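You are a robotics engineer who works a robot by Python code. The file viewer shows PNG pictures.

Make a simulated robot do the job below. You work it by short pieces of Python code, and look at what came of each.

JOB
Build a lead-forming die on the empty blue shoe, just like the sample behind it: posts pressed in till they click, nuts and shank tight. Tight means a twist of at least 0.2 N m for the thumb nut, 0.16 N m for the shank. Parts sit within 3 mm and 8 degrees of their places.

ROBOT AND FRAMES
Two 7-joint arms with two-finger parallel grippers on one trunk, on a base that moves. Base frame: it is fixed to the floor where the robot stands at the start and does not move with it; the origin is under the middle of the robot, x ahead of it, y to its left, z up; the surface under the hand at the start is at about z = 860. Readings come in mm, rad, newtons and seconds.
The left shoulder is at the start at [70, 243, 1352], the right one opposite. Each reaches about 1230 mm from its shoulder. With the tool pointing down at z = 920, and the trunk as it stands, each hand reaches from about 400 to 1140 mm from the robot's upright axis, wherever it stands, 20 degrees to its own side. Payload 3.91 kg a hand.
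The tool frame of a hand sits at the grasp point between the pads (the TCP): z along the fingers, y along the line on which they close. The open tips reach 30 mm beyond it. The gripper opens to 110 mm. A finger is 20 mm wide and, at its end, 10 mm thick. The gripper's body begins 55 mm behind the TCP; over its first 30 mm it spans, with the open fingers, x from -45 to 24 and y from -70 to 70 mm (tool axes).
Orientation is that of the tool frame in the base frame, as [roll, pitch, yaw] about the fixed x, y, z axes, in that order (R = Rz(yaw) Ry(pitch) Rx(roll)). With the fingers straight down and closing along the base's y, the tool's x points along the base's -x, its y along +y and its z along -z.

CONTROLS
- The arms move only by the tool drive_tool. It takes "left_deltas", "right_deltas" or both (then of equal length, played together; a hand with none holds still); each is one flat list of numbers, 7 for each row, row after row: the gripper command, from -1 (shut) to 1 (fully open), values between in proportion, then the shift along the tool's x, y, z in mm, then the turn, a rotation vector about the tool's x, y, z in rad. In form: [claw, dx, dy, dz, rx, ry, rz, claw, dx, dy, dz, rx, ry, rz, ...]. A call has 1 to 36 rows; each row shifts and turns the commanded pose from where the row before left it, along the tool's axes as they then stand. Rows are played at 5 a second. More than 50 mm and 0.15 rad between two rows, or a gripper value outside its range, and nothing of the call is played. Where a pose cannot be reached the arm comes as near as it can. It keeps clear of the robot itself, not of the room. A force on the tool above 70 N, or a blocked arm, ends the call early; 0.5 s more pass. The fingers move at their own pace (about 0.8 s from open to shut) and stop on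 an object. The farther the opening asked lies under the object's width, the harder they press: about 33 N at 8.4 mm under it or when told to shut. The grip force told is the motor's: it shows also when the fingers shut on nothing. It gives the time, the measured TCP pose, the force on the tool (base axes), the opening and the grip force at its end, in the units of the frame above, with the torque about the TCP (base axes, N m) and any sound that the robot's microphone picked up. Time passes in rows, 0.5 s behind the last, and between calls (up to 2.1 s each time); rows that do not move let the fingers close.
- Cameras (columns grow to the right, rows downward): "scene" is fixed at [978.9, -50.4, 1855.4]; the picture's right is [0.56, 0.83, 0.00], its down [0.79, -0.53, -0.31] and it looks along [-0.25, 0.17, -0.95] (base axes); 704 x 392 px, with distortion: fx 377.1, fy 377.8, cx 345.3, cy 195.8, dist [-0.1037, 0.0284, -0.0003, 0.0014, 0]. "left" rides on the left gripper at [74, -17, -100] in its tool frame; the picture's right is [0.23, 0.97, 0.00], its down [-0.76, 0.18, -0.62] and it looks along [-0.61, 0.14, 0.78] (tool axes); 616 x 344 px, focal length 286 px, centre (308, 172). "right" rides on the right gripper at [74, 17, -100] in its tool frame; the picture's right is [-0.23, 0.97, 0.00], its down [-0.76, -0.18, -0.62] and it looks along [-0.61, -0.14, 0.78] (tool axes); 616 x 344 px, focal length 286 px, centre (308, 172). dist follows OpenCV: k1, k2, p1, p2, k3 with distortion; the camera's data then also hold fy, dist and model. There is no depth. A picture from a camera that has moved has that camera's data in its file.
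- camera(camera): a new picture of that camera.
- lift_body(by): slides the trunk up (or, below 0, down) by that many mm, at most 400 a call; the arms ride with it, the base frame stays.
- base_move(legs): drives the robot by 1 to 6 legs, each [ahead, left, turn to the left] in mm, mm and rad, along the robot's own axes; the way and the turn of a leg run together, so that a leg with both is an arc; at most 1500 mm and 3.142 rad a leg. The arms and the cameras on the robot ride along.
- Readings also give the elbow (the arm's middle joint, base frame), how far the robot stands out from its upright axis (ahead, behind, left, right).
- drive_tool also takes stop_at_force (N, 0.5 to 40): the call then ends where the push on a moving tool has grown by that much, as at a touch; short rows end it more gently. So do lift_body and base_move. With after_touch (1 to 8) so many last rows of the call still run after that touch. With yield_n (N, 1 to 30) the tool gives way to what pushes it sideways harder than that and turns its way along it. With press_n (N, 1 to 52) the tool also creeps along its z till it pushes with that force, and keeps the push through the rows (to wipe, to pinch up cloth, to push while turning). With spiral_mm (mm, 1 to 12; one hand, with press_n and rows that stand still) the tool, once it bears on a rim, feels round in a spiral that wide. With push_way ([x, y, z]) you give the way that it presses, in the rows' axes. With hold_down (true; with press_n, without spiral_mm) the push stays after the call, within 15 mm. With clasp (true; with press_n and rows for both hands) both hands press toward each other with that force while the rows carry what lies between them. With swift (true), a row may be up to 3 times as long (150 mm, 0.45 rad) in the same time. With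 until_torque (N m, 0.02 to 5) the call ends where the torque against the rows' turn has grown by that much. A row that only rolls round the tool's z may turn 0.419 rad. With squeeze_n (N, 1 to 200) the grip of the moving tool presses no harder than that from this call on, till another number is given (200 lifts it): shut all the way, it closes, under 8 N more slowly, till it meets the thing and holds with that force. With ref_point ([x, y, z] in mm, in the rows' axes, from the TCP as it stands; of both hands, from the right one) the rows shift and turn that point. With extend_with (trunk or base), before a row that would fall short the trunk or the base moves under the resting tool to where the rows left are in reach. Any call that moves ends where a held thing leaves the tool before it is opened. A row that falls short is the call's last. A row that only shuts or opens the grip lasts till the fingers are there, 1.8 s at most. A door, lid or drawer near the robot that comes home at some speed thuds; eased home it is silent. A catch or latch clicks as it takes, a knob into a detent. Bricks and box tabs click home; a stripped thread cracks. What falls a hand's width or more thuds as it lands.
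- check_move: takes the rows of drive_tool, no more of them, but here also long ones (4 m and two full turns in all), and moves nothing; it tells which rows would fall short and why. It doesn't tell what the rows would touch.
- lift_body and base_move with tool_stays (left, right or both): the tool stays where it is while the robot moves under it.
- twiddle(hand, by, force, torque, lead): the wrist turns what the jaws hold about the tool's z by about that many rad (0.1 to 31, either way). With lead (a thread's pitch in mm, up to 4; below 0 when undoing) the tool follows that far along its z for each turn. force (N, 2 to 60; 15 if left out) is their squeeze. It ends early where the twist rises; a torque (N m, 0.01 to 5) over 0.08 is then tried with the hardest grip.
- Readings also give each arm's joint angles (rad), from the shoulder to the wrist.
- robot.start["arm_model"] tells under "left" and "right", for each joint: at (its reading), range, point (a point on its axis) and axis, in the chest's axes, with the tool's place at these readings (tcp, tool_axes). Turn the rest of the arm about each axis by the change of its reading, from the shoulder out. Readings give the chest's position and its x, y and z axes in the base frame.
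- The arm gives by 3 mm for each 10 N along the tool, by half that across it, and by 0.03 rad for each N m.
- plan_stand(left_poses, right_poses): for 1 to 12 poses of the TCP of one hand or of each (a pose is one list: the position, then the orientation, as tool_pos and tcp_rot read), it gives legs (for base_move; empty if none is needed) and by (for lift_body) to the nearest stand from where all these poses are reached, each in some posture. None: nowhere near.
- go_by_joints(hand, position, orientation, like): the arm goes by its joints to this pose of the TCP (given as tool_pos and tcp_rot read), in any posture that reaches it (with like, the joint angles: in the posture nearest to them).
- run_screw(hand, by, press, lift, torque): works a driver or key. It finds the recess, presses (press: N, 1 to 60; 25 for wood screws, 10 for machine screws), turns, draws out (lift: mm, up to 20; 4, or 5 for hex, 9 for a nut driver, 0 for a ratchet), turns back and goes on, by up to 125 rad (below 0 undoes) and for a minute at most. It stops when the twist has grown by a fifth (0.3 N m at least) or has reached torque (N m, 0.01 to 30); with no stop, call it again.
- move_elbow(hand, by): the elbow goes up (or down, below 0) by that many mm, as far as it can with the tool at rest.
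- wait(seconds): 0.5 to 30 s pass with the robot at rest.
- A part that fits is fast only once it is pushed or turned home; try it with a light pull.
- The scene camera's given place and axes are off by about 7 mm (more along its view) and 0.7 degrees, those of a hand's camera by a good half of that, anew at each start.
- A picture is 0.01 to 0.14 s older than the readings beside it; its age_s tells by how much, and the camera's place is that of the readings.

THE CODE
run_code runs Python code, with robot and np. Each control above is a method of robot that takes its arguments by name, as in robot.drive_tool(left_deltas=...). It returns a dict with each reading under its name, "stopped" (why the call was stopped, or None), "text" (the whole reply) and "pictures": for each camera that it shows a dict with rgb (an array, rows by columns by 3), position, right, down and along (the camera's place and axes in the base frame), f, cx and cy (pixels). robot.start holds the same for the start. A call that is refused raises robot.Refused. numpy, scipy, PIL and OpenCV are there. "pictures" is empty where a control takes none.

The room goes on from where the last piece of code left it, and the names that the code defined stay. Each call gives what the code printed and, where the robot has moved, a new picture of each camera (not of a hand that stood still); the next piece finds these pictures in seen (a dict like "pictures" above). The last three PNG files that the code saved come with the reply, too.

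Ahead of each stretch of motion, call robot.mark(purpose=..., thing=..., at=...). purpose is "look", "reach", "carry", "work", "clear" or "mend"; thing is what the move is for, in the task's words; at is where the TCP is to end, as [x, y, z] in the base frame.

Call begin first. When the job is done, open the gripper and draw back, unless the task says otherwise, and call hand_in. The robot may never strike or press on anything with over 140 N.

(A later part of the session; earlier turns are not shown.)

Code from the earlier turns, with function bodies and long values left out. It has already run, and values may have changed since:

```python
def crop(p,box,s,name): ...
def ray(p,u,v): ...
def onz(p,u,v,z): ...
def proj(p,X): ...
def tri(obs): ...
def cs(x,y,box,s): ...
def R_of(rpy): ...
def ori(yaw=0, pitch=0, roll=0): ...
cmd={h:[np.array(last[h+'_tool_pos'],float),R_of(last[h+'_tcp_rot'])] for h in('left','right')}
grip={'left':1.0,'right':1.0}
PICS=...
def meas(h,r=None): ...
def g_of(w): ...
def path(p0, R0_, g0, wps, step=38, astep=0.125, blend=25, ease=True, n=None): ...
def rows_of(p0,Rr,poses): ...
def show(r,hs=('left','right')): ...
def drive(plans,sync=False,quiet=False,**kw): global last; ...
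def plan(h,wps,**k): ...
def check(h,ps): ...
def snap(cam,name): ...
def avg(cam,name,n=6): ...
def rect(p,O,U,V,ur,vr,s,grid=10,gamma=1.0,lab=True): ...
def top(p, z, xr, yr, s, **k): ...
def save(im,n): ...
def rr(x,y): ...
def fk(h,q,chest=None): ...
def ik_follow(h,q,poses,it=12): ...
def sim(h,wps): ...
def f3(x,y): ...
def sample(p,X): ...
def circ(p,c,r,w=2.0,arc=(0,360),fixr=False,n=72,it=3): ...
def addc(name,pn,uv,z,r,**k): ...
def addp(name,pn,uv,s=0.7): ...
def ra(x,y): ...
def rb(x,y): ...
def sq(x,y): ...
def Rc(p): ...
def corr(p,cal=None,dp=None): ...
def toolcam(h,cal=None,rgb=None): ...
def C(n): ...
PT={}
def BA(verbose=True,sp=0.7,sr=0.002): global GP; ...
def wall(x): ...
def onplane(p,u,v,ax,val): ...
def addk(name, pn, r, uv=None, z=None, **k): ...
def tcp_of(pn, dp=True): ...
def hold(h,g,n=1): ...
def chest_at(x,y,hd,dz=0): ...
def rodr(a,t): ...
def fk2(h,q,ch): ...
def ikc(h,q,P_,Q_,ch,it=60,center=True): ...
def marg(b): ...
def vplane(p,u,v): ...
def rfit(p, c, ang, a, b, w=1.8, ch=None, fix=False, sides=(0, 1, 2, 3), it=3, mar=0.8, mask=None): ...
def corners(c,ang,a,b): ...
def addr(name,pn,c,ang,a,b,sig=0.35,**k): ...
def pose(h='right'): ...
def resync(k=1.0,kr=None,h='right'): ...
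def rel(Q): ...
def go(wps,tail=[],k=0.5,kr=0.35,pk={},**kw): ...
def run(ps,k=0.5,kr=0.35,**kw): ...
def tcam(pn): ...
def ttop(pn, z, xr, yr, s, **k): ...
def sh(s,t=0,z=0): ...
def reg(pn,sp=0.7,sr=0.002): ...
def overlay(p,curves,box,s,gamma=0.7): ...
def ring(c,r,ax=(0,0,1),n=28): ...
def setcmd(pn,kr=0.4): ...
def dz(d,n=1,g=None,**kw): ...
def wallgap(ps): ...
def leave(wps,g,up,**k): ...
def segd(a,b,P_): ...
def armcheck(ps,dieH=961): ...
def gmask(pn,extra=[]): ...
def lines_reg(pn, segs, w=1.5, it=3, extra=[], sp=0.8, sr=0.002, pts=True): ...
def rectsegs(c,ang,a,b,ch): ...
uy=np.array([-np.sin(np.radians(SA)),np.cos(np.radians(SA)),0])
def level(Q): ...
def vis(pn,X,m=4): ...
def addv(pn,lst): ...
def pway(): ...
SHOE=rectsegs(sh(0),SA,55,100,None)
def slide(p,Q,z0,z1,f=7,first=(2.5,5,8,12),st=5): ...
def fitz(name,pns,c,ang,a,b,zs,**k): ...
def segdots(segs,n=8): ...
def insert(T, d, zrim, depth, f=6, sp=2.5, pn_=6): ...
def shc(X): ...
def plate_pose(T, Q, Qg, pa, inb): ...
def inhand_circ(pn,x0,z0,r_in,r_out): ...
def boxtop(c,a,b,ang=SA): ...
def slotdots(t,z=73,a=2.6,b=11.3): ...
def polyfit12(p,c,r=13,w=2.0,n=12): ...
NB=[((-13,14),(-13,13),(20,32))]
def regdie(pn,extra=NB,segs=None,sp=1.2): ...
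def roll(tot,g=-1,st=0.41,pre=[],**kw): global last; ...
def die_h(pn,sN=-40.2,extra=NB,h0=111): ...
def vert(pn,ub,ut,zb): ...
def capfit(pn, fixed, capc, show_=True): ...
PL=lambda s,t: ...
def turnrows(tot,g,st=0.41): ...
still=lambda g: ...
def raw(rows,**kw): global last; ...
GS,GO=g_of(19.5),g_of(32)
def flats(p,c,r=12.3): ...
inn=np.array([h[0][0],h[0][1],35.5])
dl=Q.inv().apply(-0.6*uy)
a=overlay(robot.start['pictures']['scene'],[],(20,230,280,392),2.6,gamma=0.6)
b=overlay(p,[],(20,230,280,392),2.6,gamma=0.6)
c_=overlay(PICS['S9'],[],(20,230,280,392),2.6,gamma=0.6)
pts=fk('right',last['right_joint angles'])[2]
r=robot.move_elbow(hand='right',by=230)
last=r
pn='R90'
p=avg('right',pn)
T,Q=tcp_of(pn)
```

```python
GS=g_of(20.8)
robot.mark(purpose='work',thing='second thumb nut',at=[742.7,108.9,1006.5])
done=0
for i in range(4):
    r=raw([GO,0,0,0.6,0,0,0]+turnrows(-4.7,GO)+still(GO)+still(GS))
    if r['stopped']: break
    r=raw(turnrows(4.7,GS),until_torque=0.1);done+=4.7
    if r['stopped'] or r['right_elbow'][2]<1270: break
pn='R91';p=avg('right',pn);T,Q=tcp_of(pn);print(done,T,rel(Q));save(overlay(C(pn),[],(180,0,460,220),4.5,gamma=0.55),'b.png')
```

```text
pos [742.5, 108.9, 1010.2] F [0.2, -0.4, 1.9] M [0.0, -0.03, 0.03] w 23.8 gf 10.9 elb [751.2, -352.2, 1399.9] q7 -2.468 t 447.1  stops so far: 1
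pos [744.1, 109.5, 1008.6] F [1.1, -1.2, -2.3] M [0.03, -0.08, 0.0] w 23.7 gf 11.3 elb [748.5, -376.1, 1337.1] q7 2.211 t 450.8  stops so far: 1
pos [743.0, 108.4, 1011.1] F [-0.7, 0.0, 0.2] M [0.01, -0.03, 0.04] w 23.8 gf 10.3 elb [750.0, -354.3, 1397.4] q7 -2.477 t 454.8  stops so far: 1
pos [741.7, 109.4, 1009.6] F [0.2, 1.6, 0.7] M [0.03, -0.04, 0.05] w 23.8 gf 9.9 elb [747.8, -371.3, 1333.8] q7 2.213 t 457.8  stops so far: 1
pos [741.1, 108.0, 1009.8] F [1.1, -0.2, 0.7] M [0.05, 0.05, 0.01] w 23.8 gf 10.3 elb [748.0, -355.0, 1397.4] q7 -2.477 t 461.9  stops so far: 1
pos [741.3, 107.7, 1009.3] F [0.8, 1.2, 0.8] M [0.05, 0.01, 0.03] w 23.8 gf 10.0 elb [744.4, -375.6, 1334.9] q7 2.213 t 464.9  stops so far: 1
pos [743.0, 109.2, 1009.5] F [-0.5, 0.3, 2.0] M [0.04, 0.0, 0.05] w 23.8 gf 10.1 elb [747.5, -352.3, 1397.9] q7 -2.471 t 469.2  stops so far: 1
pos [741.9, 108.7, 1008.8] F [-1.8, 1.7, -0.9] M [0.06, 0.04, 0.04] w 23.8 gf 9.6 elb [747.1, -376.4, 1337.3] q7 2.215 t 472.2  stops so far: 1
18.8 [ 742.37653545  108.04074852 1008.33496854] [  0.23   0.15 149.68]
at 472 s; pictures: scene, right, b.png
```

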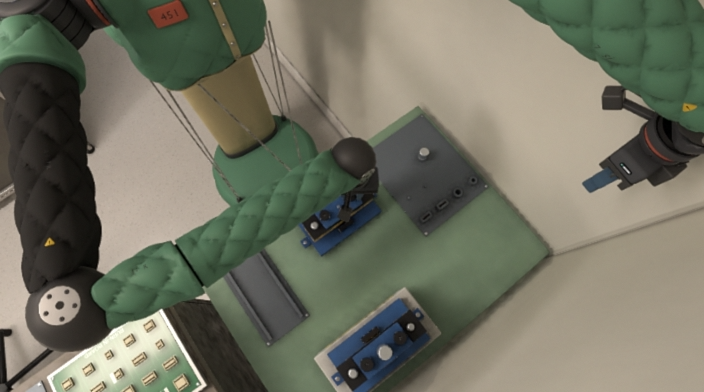

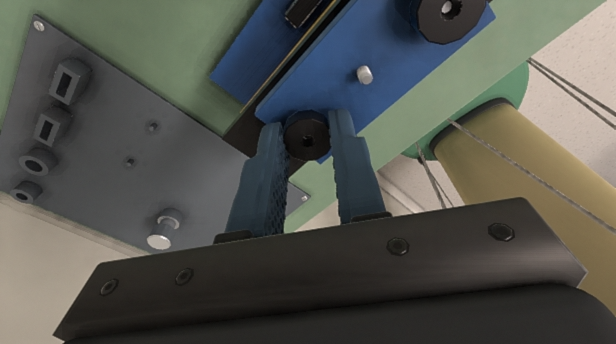

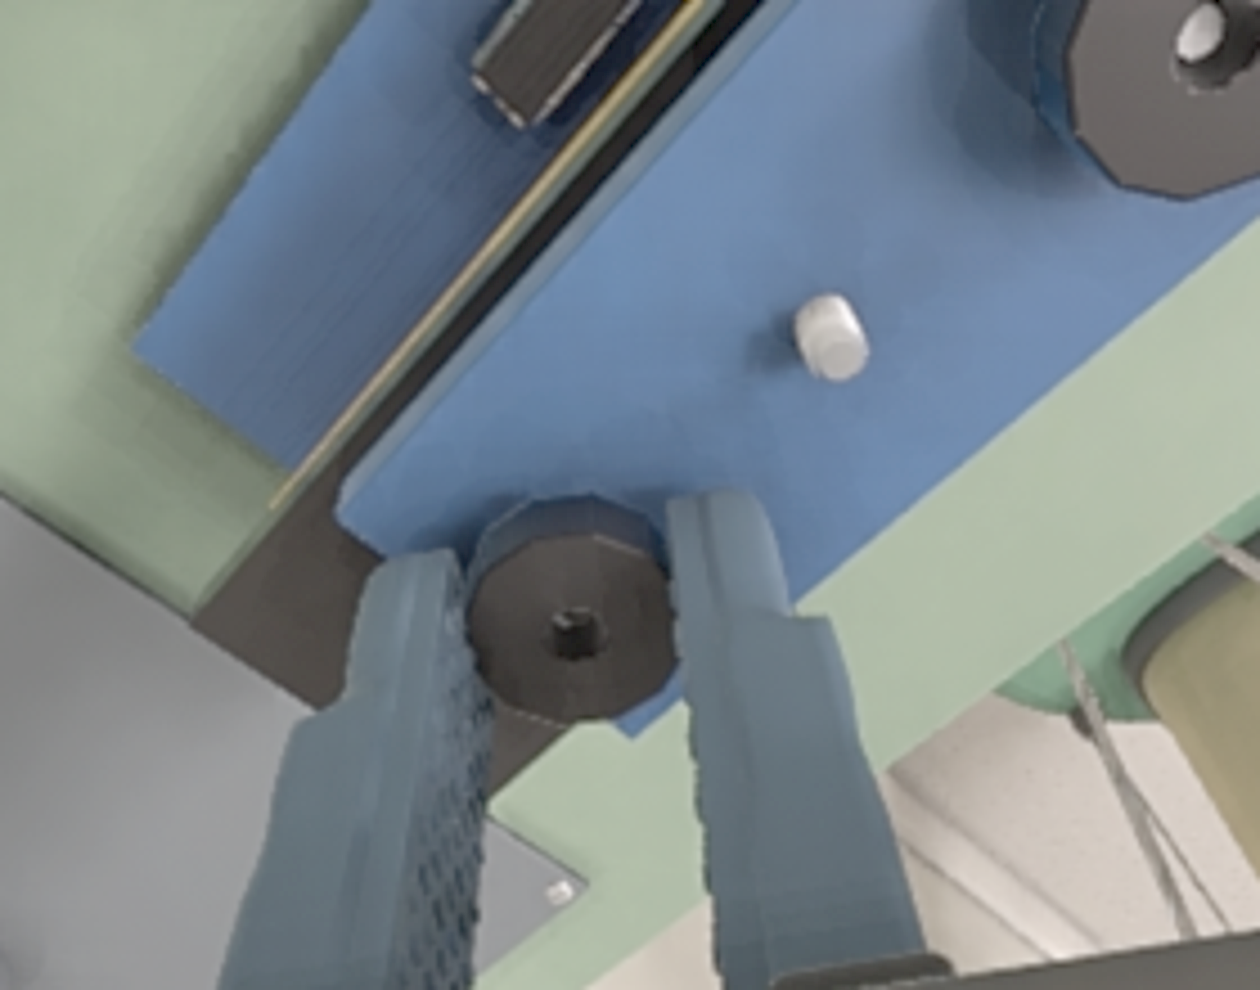

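```python
for i in range(3):
    r=raw([GO,0,0,0.9 if i==0 else 0.5,0,0,0]+turnrows(-4.7,GO)+still(GO)+still(GS))
    if r['stopped']: break
    r=raw(turnrows(4.7,GS,st=0.3),until_torque=0.1);done+=4.7
    if r['stopped'] or r['right_elbow'][2]<1270: break
print(r['text'].split('stands out')[1])
pn='R92';p=avg('right',pn);T,Q=tcp_of(pn);print(done,T,rel(Q));save(overlay(C(pn),[],(130,0,510,230),3.5,gamma=0.55),'b.png')
```

```text
pos [742.4, 108.1, 1008.2] F [-0.4, -0.5, 0.2] M [-0.03, 0.0, 0.02] w 23.8 gf 9.8 elb [749.0, -352.8, 1397.6] q7 -2.477 t 476.1  stops so far: 1
pos [742.5, 107.9, 1008.1] F [1.2, -0.2, 1.3] M [0.05, -0.03, -0.1] w 23.7 gf 10.2 elb [747.4, -358.9, 1374.0] q7 -0.206 t 478.4 stopped in row 10 (right hand): the torque grew by the amount asked; the commanded pose is now the measured one stops so far: 1
: [937.0, 270.0, 462.0, 442.0]
chest position: [165.2, 0.1, 1357.5]
chest axes: [[0.9999, -0.0001, -0.0107], [0.0001, 1.0, -0.0003], [0.0107, 0.0003, 0.9999]]
stops so far: 1
stopped in row 10 (right hand): the torque grew by the amount asked; the commanded pose is now the measured one
23.5 [ 742.56309346  109.41419985 1007.73547295] [ 5.000e-02 -2.700e-01 -7.128e+01]
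at 478 s; pictures: scene, right, b.png
```

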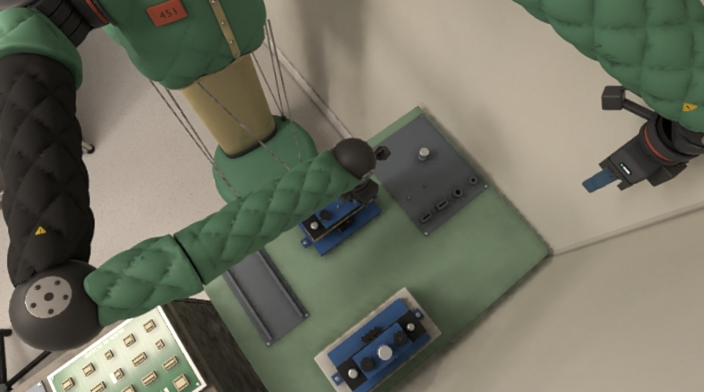

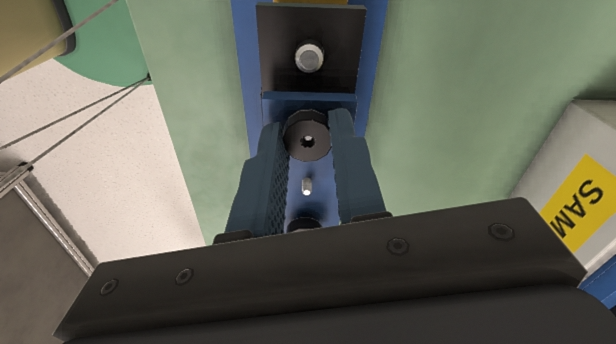

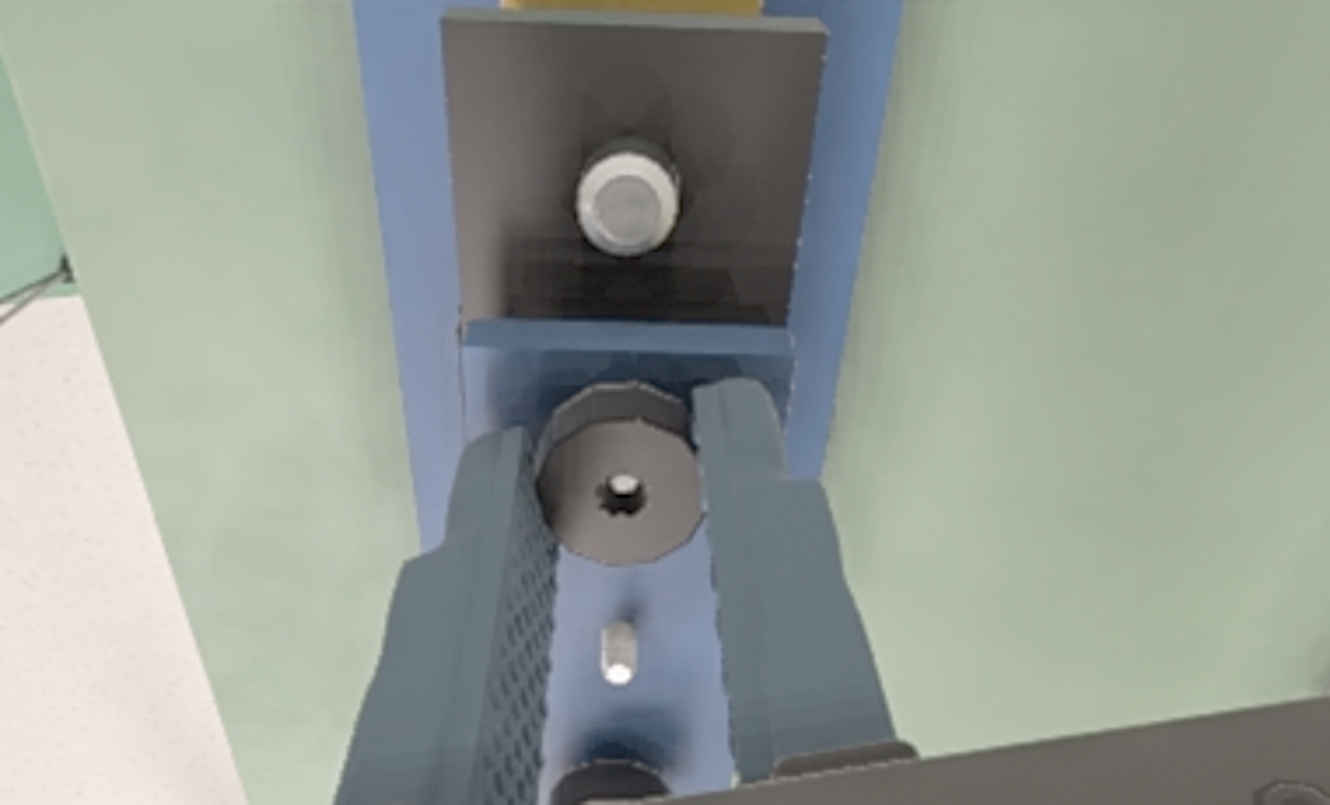

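```python
ims=[overlay(C(q),[],(285,120,330,165),12,gamma=0.5) for q in('R84','R92')];save(np.hstack(ims),'a.png')
robot.mark(purpose='work',thing='second thumb nut',at=[742.6,108.8,1007.5])
r=robot.twiddle(hand='right',by=2.4,force=15,torque=0.3,lead=1.0);last=r
print('\n'.join(l for l in r['text'].split('\n') if not l.startswith('left_')));resync();grip['right']=g_of(r['right_width'])
pn='R93';p=avg('right',pn);T,Q=tcp_of(pn);print(T,rel(Q));save(overlay(C(pn),[],(130,0,510,230),3.5,gamma=0.55),'b.png')
```

```text
clock: 493.2
right_tool_pos: [741.8, 108.2, 1007.6]
right_tcp_rot: [-3.141, -0.001, -0.478]
right_ft_force: [-0.6, 0.4, -0.6]
right_mean force: [0.91, 0.03, 1.28]
right_moment: [0.01, -0.02, -0.03]
right_width: 36.8
right_grip_force: 0.1
right_joint angles: [1.276, 0.349, -1.571, 1.974, -1.88, 1.588, 2.1]
right_elbow: [717.9, -393.0, 1206.7]
trunk travel left (down, up): [-803.0, 137.0]
robot x, y, heading: [149.9, 0.5, -0.001]
stands out: [936.0, 270.0, 462.0, 460.0]
chest position: [165.2, 0.7, 1358.7]
chest axes: [[0.9999, 0.0, -0.0105], [0.0, 1.0, -0.0002], [0.0105, 0.0002, 0.9999]]
stops so far: 1
fingers rolled: 2.409
strokes: 3
[ 741.53728811  107.57230399 1007.70456621] [-7.000e-02  2.500e-01  1.527e+02]
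at 493 s; pictures: scene, right, a.png, b.png
```

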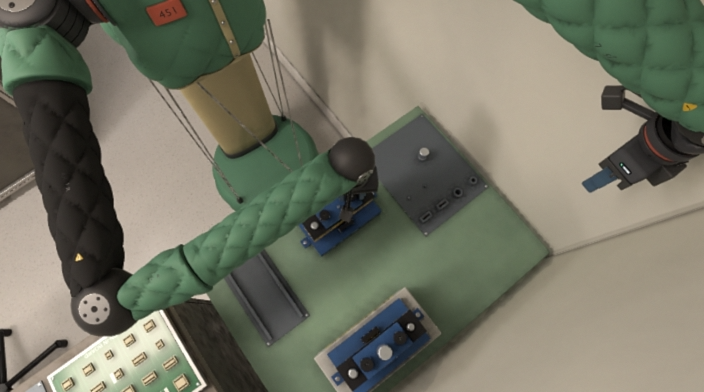

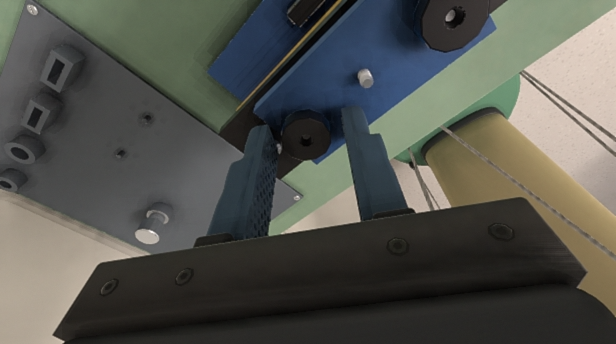

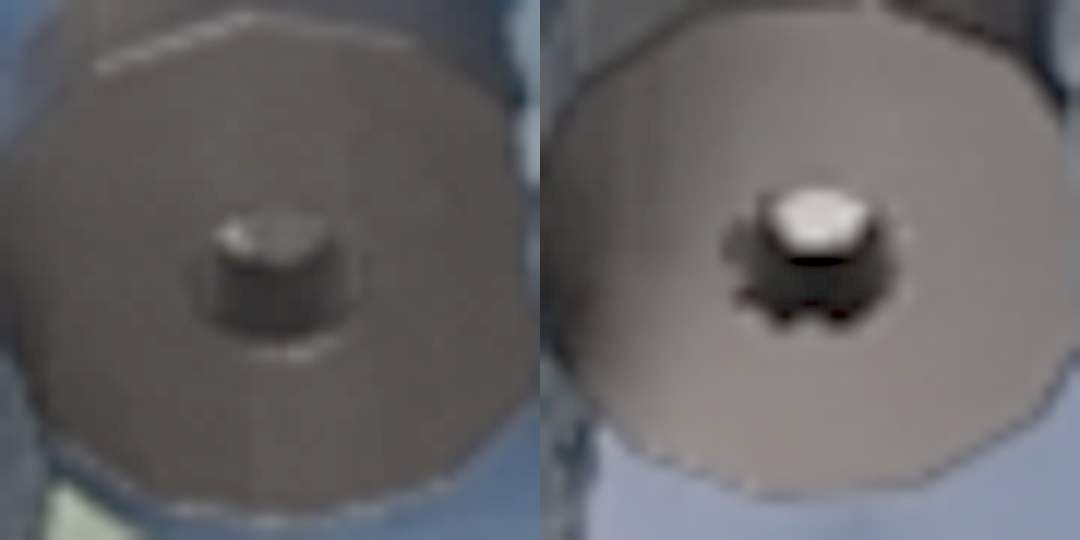

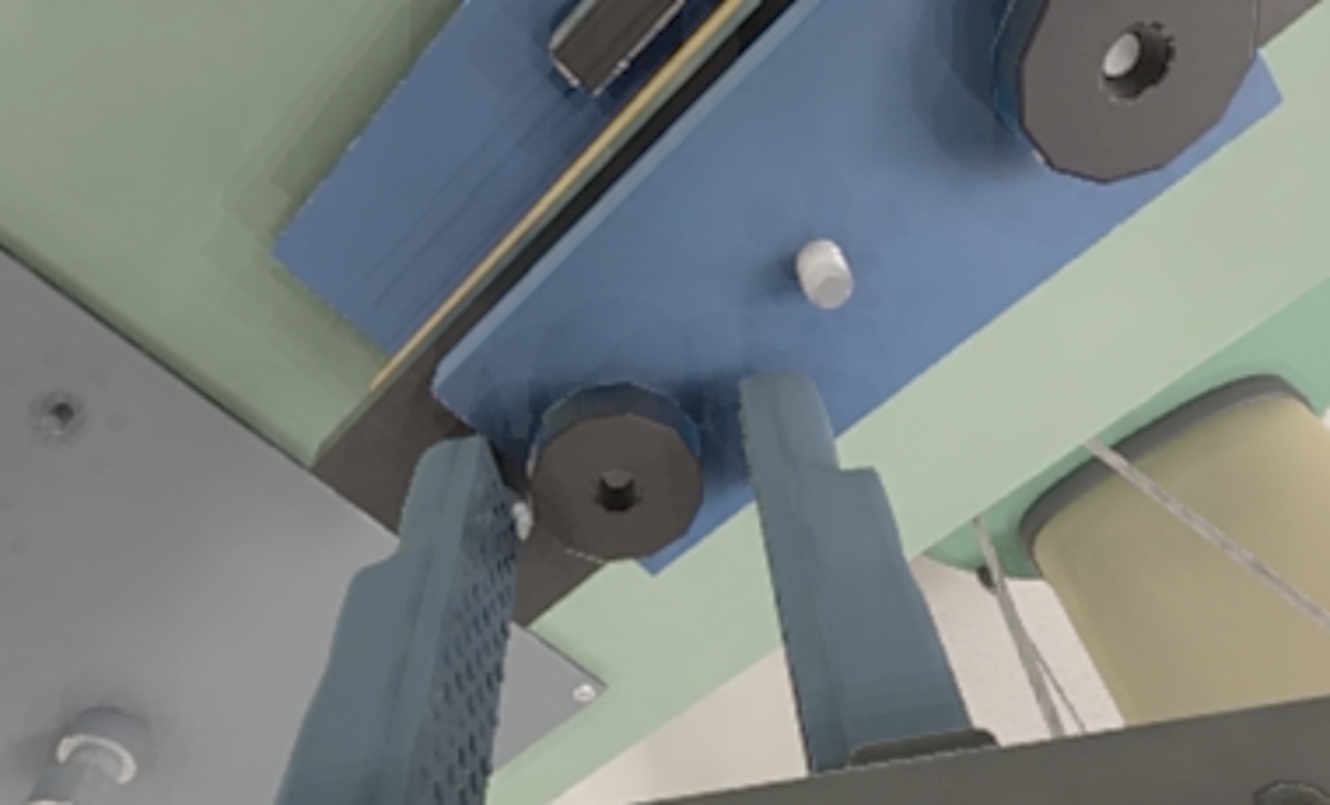

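```python
print([k for k in robot.camera(camera='right').keys()])
robot.mark(purpose='work',thing='second thumb nut',at=[742.6,108.8,1007.0])
dl=Q.inv().apply([0.7,0.7,-0.6])
r=raw([GO,dl[0],dl[1],dl[2],0,0,0]+turnrows(-3.8,GO)+still(GO)+still(-1))
r=raw([-1,0,0,0,0,0,0.06]*20,until_torque=0.25)
pn='R94';p=avg('right',pn);T,Q=tcp_of(pn);print(T,rel(Q));save(overlay(C(pn),[],(130,0,510,230),3.5,gamma=0.55),'b.png')
```

```text
['stopped', 'text', 'taken', 'pictures']
pos [742.5, 109.0, 1008.6] F [-0.5, -0.4, 0.6] M [0.01, 0.03, -0.06] w 23.6 gf 33.0 elb [744.9, -379.9, 1321.0] q7 -1.642 t 496.3  stops so far: 1
pos [742.1, 109.0, 1008.5] F [0.3, -0.5, 2.0] M [0.11, -0.04, -0.18] w 23.2 gf 32.6 elb [745.6, -378.9, 1322.7] q7 -1.539 t 497.4 stopped in row 4 (right hand): the torque grew by the amount asked; the commanded pose is now the measured one stops so far: 1
[ 741.44134583  108.70863326 1008.36461668] [-0.03  0.03  4.45]
at 497 s; pictures: scene, right, b.png
```

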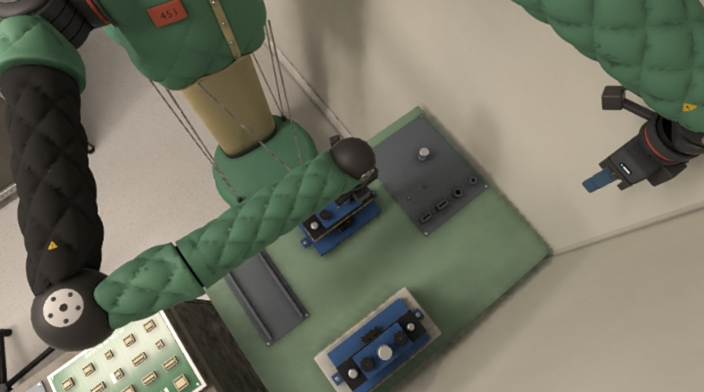

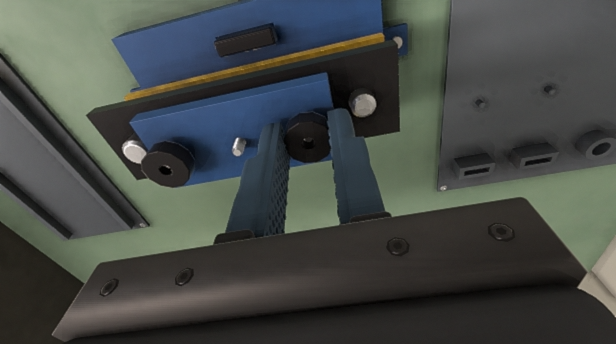

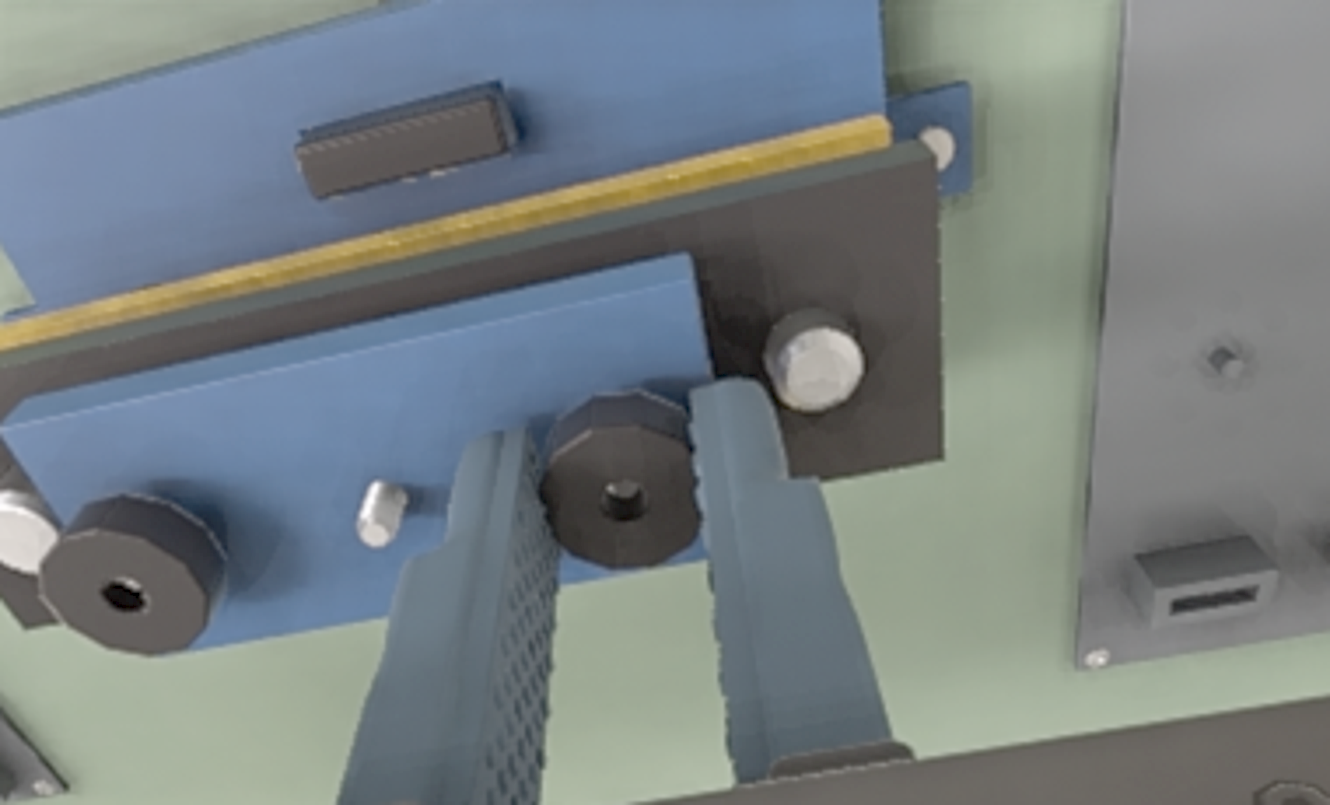

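```python
def nutang(pn,zt=21.5):
    tc=tcam(pn);cc,r2,e=circ(tc,[0.3,0,zt],12.3,w=1.6);a,re,g=polyfit12(tc,cc,r2,w=1.3)
    w=np.minimum(g/np.median(g),1)*(np.abs(np.sin(a))<0.72);z=(w*(re-np.median(re[w>0])).clip(-.5,.5)*np.exp(12j*a)).sum()/w.sum();return round((np.degrees(np.angle(z))/12+15)%30,1),round(abs(z),3)
print('nut in hand',nutang('R94'))
log=[]
for i,st in enumerate([0.12,0.05,0.05,0.05,0.05]):
    r=raw([-1,0,0,0,0,0,st/2]*2)
    pn='R95_%d'%i;avg('right',pn,n=3);print('   nut in hand',nutang(pn))
    if r['right_moment'][2]>=0.27 or r['right_moment'][2]<-0.3 or r['stopped']: break
```

```text
nut in hand (np.float64(4.7), np.float64(0.087))
pos [742.1, 109.1, 1008.6] F [0.1, 0.7, 0.6] M [0.05, -0.02, 0.34] w 23.2 gf 32.7 elb [739.7, -378.1, 1316.5] q7 -1.44 t 498.1  stops so far: 1
   nut in hand (np.float64(4.1), np.float64(0.093))
at 498 s; pictures: scene, right
```

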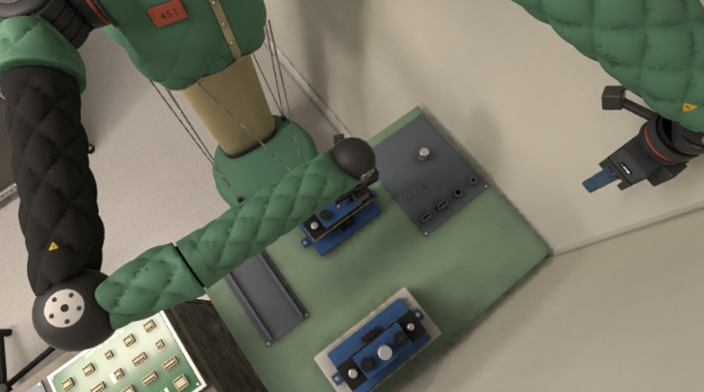

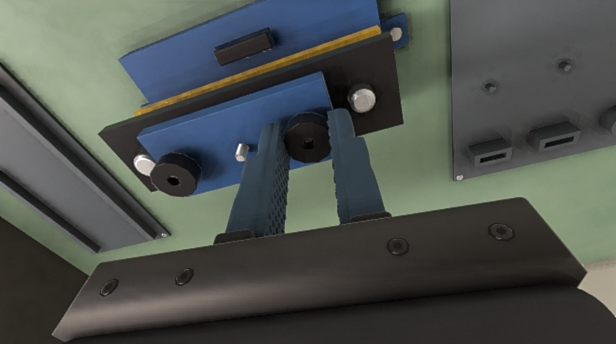

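```python
pn='R95_0';addv(pn,[('boltFR',3.5),('rkFL',3.5)]);T,Q=lines_reg(pn,[SHOE[1]],sp=1.2,w=2.5,extra=NB);p=C(pn)
NR=sh(-40.1,0.2,108.3);fl=flats(p,NR);print(fl,flats(C('R94'),NR),flats(C('R93'),NR),rel(Q))
yw=min([fl[0]+30*k for k in range(-3,3)],key=lambda y:abs(y-5));QN=ori(yw);print(yw)
tg=NR+[0,0,21.3]
cmd['right'][0]=0.5*cmd['right'][0]+0.5*T
o,ps=leave([(tg+[0,0,24],QN,g_of(36)),(tg+[0,0,12],QN,g_of(36))],g_of(35),25,step=30,blend=9,astep=0.13)
print([q.round(0) for q,_,_ in ps]);armcheck(ps)
robot.mark(purpose='clear',thing='second thumb nut',at=[float(v) for v in ps[0][0]])
run(o,k=0,kr=0)
robot.mark(purpose='reach',thing='first thumb nut',at=[float(v) for v in tg])
r=run(ps,k=0.5)
pn='R96';p=avg('right',pn);addv(pn,[('boltFR',3.5),('rkFL',3.5)]);T,Q=lines_reg(pn,[SHOE[1]],sp=1.2,w=2.5,extra=[]);p=C(pn)
c=circ(p,NR,12.4,w=1.8);print(c,shc(c[0]),flats(p,c[0]))
save(overlay(p,[ring(c[0],12.4)]+boxtop(sh(0,-0.3,92.2),25,54.7)+boxtop(PL(0,0),27,93.5),(150,0,530,230),3.5,gamma=0.55),'b.png')
```

```text
skip rkFL [ 912.1 -134.5  862.9] 3.48 0.31
lreg R95_0 39 1 dp [ 0.96  0.88 -0.38] [ 0.01  0.   -0.04] edge rms mm 0.31 TCP [ 743.35  109.7  1006.38] [-0.08  0.05 -1.39]
(np.float64(4.9), np.float64(0.062)) (np.float64(5.9), np.float64(0.068)) (np.float64(5.8), np.float64(0.082)) [-0.08  0.05 -1.39]
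4.9
[array([ 743.,  109., 1020.]), array([ 744.,   95., 1032.]), array([ 745.,   70., 1032.]), array([ 747.,   45., 1032.]), array([ 748.,   29., 1028.]), array([ 748.,   29., 1020.])]
axis gap to cabinet/die [290. 247.] end elbow [ 713. -457. 1328.] q [ 1.54  0.48 -1.83  2.04 -1.73  1.34 -1.64]
TCP [ 741.45  108.12 1008.39] rot [ 0.01  0.09 -1.88] err [-1.41 -1.14  1.82] [ 0.1   0.03 -0.53]
right pos [ 740.4  108.6 1007.6] rel.rot [-0.15  0.   -1.87] F [-0.5, -0.1, 0.1] M [0.0, 0.0, 0.01] w 35.2 gf 0.1 elb [739.7, -378.1, 1316.5] q [1.513, 0.321, -1.812, 1.974, -1.735, 1.358, -1.431]
t 498.9 chest [164.8, 0.3, 1355.8] stopped: None | right joints allow a turn about the tool's z of: [4.712, -1.571] / stops so far: 1
TCP [ 745.82   28.34 1018.34] rot [-0.07 -0.25  4.36] err [-2.4  -0.77 -1.49] [-0.05 -0.25 -0.54]
right pos [ 744.7   28.5 1020.4] rel.rot [-0.15 -0.34  4.22] F [0.2, 0.4, -0.3] M [0.01, 0.0, 0.01] w 35.2 gf 0.1 elb [719.2, -454.7, 1330.5] q [1.545, 0.473, -1.829, 2.068, -1.738, 1.349, -1.599]
t 501.0 chest [164.7, -0.8, 1355.5] stopped: None | right joints allow a turn about the tool's z of: [4.712, -1.396] / stops so far: 1
skip rkFL [ 911.1 -134.8  862.9] 3.69 0.32
lreg R96 1 1 dp [1.79 0.66 0.05] [ 0.01 -0.01  0.04] edge rms mm 0.2 TCP [ 747.61   29.   1018.38] [-0.06 -0.26  4.39]
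(array([748.84840647,  29.6837279 , 986.53331937]), np.float64(12.536267788445153), 0.3220114463966666) [-39.57   0.87 108.3 ] (np.float64(6.5), np.float64(0.072))
at 501 s; pictures: scene, right, b.png
```

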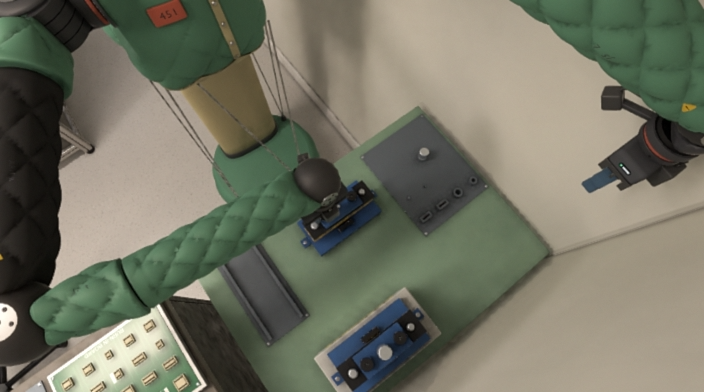

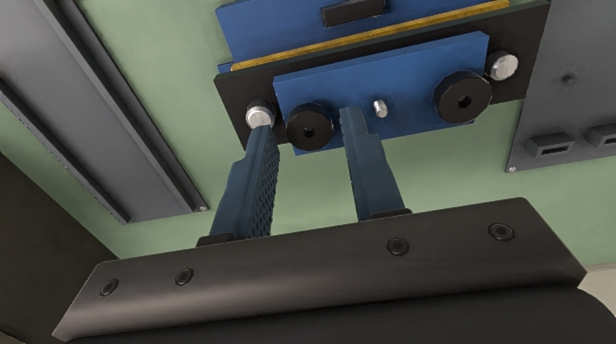

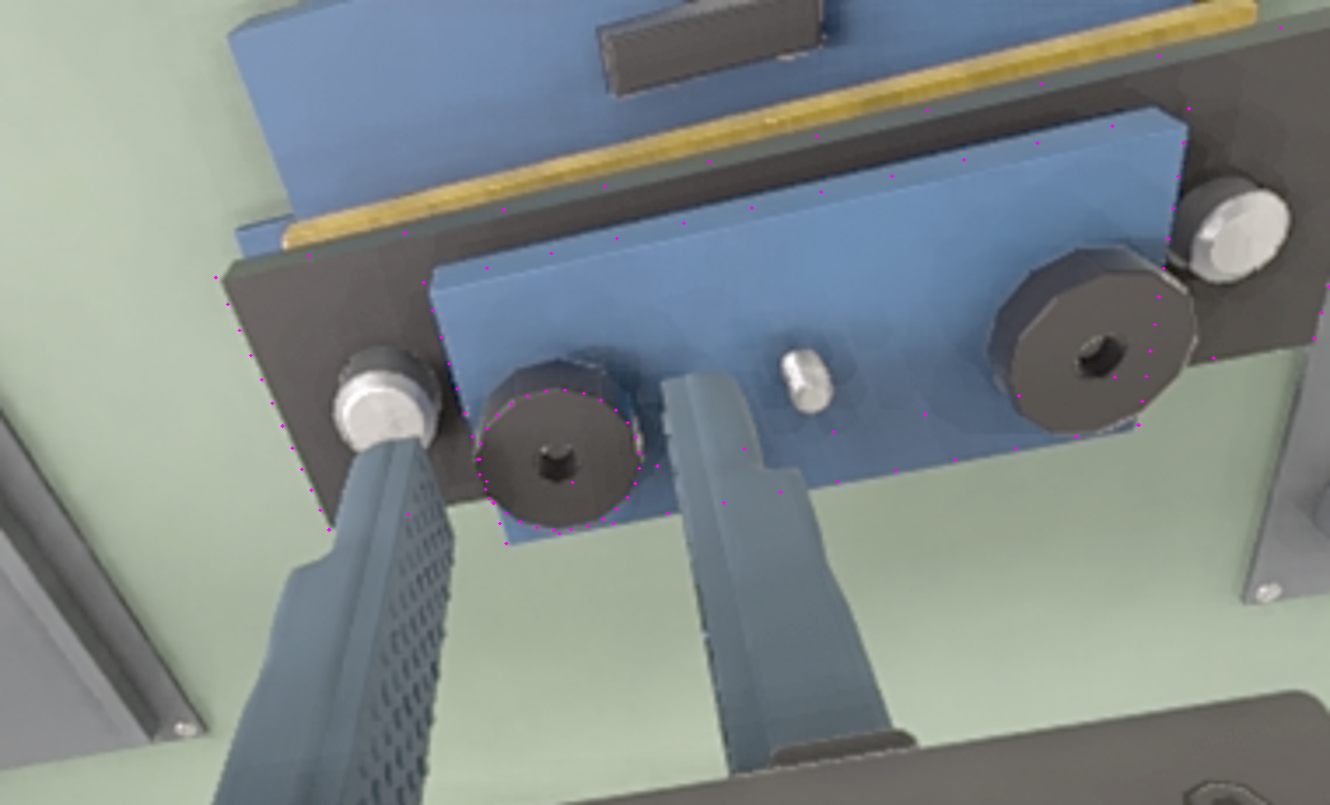

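```python
p0,Qc=cmd['right'];T0,Q0=pose()
cmd['right']=[T0.copy(),Q0]
Qn=ori(6.5)
r=go([(T0+[1.8,0.5,-12],Qn,g_of(34))],tail=[-1],pk=dict(step=10),k=1,kr=1)
robot.mark(purpose='work',thing='first thumb nut',at=[748.2,29.0,1007.5])
avg('right','R97',n=3);print('nut in hand',nutang('R97'))
for i,st in enumerate([0.08,0.08,0.1,0.12,0.12,0.12]):
    r=raw([-1,0,0,0,0,0,st/2]*2)
    pn='R97_%d'%i;avg('right',pn,n=3);print('   nut in hand',nutang(pn))
    if r['right_moment'][2]>=0.28 or r['right_moment'][2]<-0.3 or r['stopped']: break
```

```text
TCP [ 747.     29.66 1007.52] rot [0.15 0.34 6.37] err [-0.62  0.82  1.18] [ 0.11  0.36 -0.13]
right pos [ 747.6   29.3 1006.4] rel.rot [0.21 0.29 6.22] F [-2.0, 0.3, 0.0] M [-0.06, 0.07, 0.06] w 23.9 gf 33.2 elb [717.1, -455.5, 1325.9] q [1.529, 0.471, -1.836, 2.054, -1.745, 1.337, -1.642]
t 502.6 chest [164.4, -0.9, 1355.4] stopped: None | right joints allow a turn about the tool's z of: [4.712, -1.222] / stops so far: 1
nut in hand (np.float64(0.1), np.float64(0.114))
pos [747.5, 29.3, 1006.4] F [-1.2, -0.5, -0.3] M [0.08, 0.08, 0.18] w 23.9 gf 32.8 elb [714.9, -457.7, 1324.2] q7 -1.569 t 503.3  stops so far: 1
   nut in hand (np.float64(28.6), np.float64(0.12))
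pos [748.0, 29.4, 1006.4] F [-3.1, 0.2, -0.1] M [0.0, 0.01, 0.19] w 23.8 gf 32.6 elb [716.3, -457.9, 1319.9] q7 -1.491 t 504.0  stops so far: 1
   nut in hand (np.float64(28.4), np.float64(0.101))
pos [747.6, 28.6, 1006.4] F [-3.0, 1.4, 0.4] M [0.01, 0.05, 0.17] w 23.8 gf 33.1 elb [715.3, -458.4, 1320.1] q7 -1.396 t 504.6  stops so far: 1
   nut in hand (np.float64(0.2), np.float64(0.1))
pos [747.6, 28.5, 1006.4] F [-2.6, -0.6, 0.2] M [0.05, 0.0, 0.22] w 23.8 gf 33.0 elb [713.9, -457.4, 1313.7] q7 -1.281 t 505.2  stops so far: 1
   nut in hand (np.float64(0.8), np.float64(0.111))
pos [747.6, 28.6, 1006.4] F [-2.9, 0.1, 0.3] M [-0.02, 0.04, 0.2] w 23.8 gf 33.2 elb [717.2, -456.0, 1317.6] q7 -1.157 t 505.9  stops so far: 1
   nut in hand (np.float64(30.0), np.float64(0.085))
pos [747.3, 28.6, 1006.4] F [-1.1, 0.4, -0.9] M [-0.05, 0.06, 0.23] w 23.8 gf 32.9 elb [716.0, -460.5, 1314.4] q7 -1.033 t 506.8  stops so far: 1
   nut in hand (np.float64(2.4), np.float64(0.107))
at 507 s; pictures: scene, right
```

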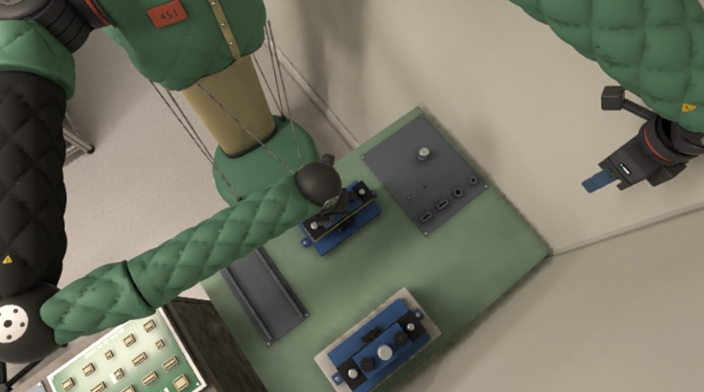

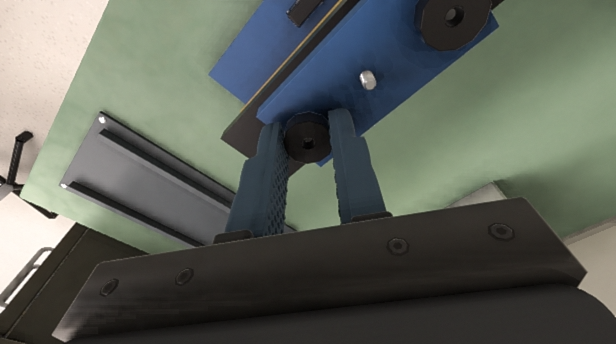

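```python
for i,st in enumerate([0.75,0.35,0.3,0.3]):
    n=int(np.ceil(st/0.15));r=raw([-1,0,0,0,0,0,st/n]*n)
    pn='R98_%d'%i;avg('right',pn,n=3);print('   nut in hand',nutang(pn))
    if r['right_moment'][2]>=0.295 or r['right_moment'][2]<0.1 or r['stopped'] or r['right_elbow'][2]<1230: break
```

```text
pos [747.1, 28.3, 1006.4] F [-1.9, 0.2, 0.5] M [-0.08, 0.1, 0.3] w 24.1 gf 32.8 elb [711.8, -462.2, 1295.4] q7 -0.295 t 508.2  stops so far: 1
   nut in hand (np.float64(29.1), np.float64(0.098))
at 508 s; pictures: scene, right
```

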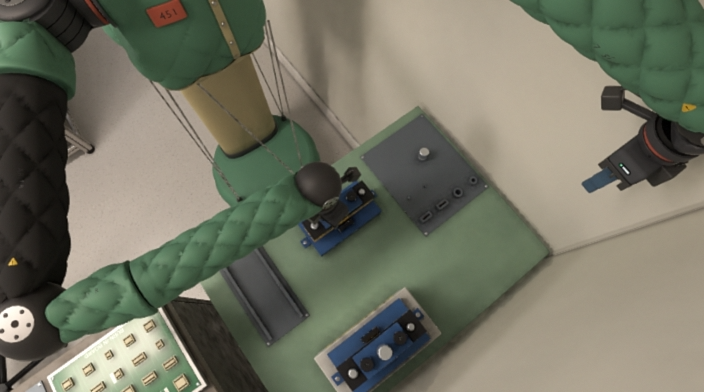

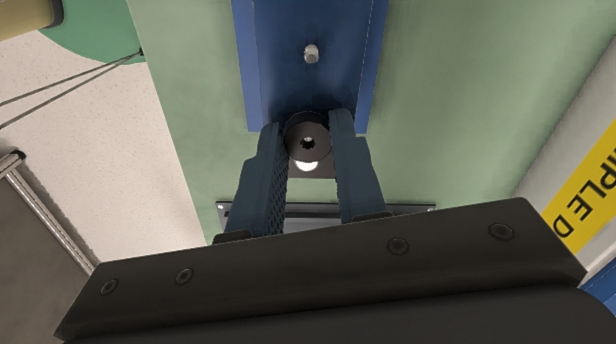

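```python
r=robot.wait(seconds=0.5);last=r;print(r['right_moment'],r['right_mean force'])
SK=PT['shank'].copy()
for q in('R85','R86','R91','R93'):
    print(q,[np.round(v,2) for v in circ(C(q),SK,12.6,w=1.6)],flats(C(q),SK,12.6))
ims=[]
for q,h in(('R86',62),('R93',30)):
    uv=proj(C(q),SK-[0,0,20])[0];bb=(int(uv[0])-h,int(uv[1])-h,int(uv[0])+h,int(uv[1])+h)
    ims.append(overlay(C(q),[ring(SK-[0,0,z],12.8,n=24) for z in(0,20,31,42.6)],bb,330/h,gamma=0.6)[:655,:655])
save(np.hstack(ims),'a.png')
```

```text
[-0.02, 0.11, 0.23] [-2.42, -1.02, -0.57]
R85 [array([725.18, 361.11, 905.4 ]), np.float64(12.64), np.float64(0.22)] (np.float64(5.9), np.float64(0.081))
R86 [array([724.49, 361.28, 905.4 ]), np.float64(12.63), np.float64(0.17)] (np.float64(6.2), np.float64(0.078))
R91 [array([724.62, 358.12, 905.4 ]), np.float64(12.94), np.float64(0.27)] (np.float64(11.0), np.float64(0.021))
R93 [array([724.87, 358.07, 905.4 ]), np.float64(12.92), np.float64(0.28)] (np.float64(7.4), np.float64(0.017))
at 509 s; pictures: scene, a.png
```

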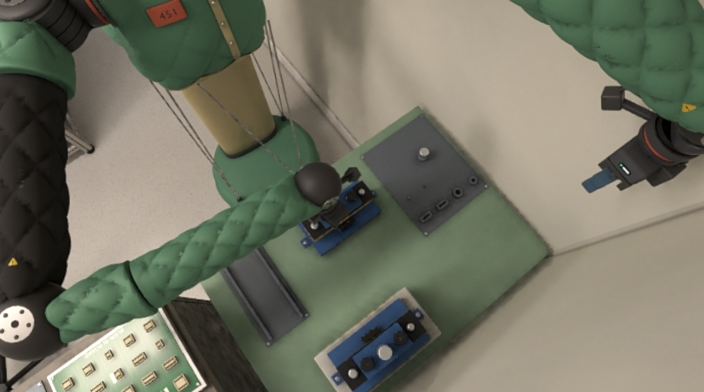

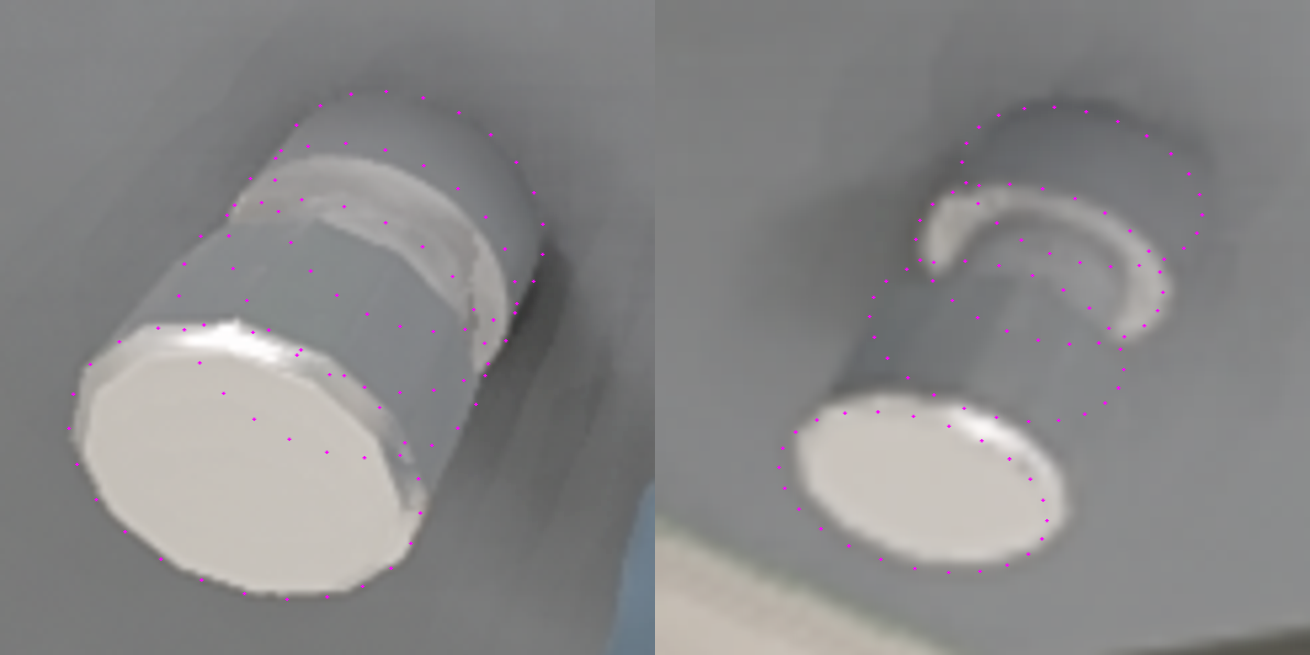

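```python
robot.mark(purpose='work',thing='first thumb nut',at=[748.2,29.0,1007.0])
r=raw([-1,0,0,0,0,0,0.14]*4)
avg('right','R99',n=3);print('   nut in hand',nutang('R99'))
r=robot.wait(seconds=0.5);last=r;print(r['right_moment'])
```

```text
pos [748.3, 27.9, 1008.5] F [0.7, -1.2, 0.1] M [0.01, 0.03, -0.02] w 23.5 gf 33.0 elb [708.6, -464.9, 1280.6] q7 0.271 t 509.9  stops so far: 1
   nut in hand (np.float64(24.8), np.float64(0.112))
[-0.01, -0.02, -0.1]
at 510 s; pictures: scene, right
```

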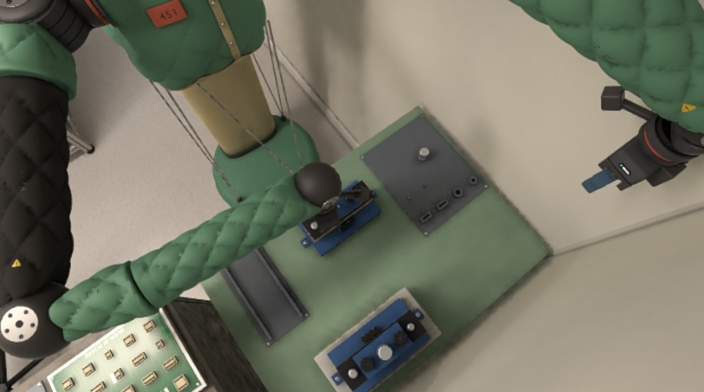

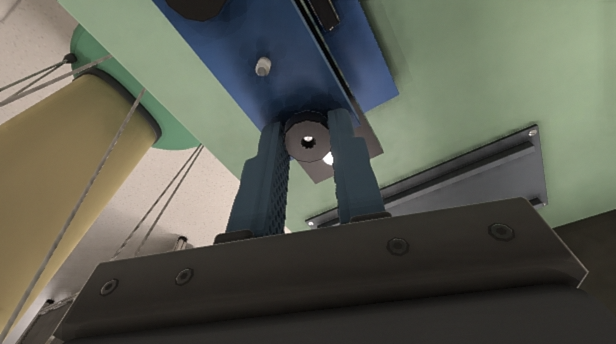

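```python
def wflat(pn):
    a=nutang(pn)[0];y=rel(tcp_of(pn,dp=False)[1])[2];return a,round((y-a)%30,1)
print([(q,wflat(q)) for q in('R97','R97_0','R97_2','R97_5','R98_0','R99')])
for i,st in enumerate([0.08,0.04,0.04,0.04]):
    r=raw([-1,0,0,0,0,0,st])
    pn='R100_%d'%i;avg('right',pn,n=3);print('   in hand / in the room',wflat(pn))
    if r['right_moment'][2]>=0.28 or r['stopped']: break
```

```text
[('R97', (np.float64(0.1), np.float64(6.3))), ('R97_0', (np.float64(28.6), np.float64(3.6))), ('R97_2', (np.float64(0.2), np.float64(21.8))), ('R97_5', (np.float64(2.4), np.float64(28.8))), ('R98_0', (np.float64(29.1), np.float64(19.2))), ('R99', (np.float64(24.8), np.float64(20.7)))]
pos [748.3, 28.0, 1008.5] F [-1.5, -0.1, 0.4] M [-0.03, 0.0, 0.36] w 22.8 gf 32.6 elb [706.4, -465.2, 1280.3] q7 0.332 t 510.9  stops so far: 1
   in hand / in the room (np.float64(21.5), np.float64(20.4))
at 511 s; pictures: scene, right
```

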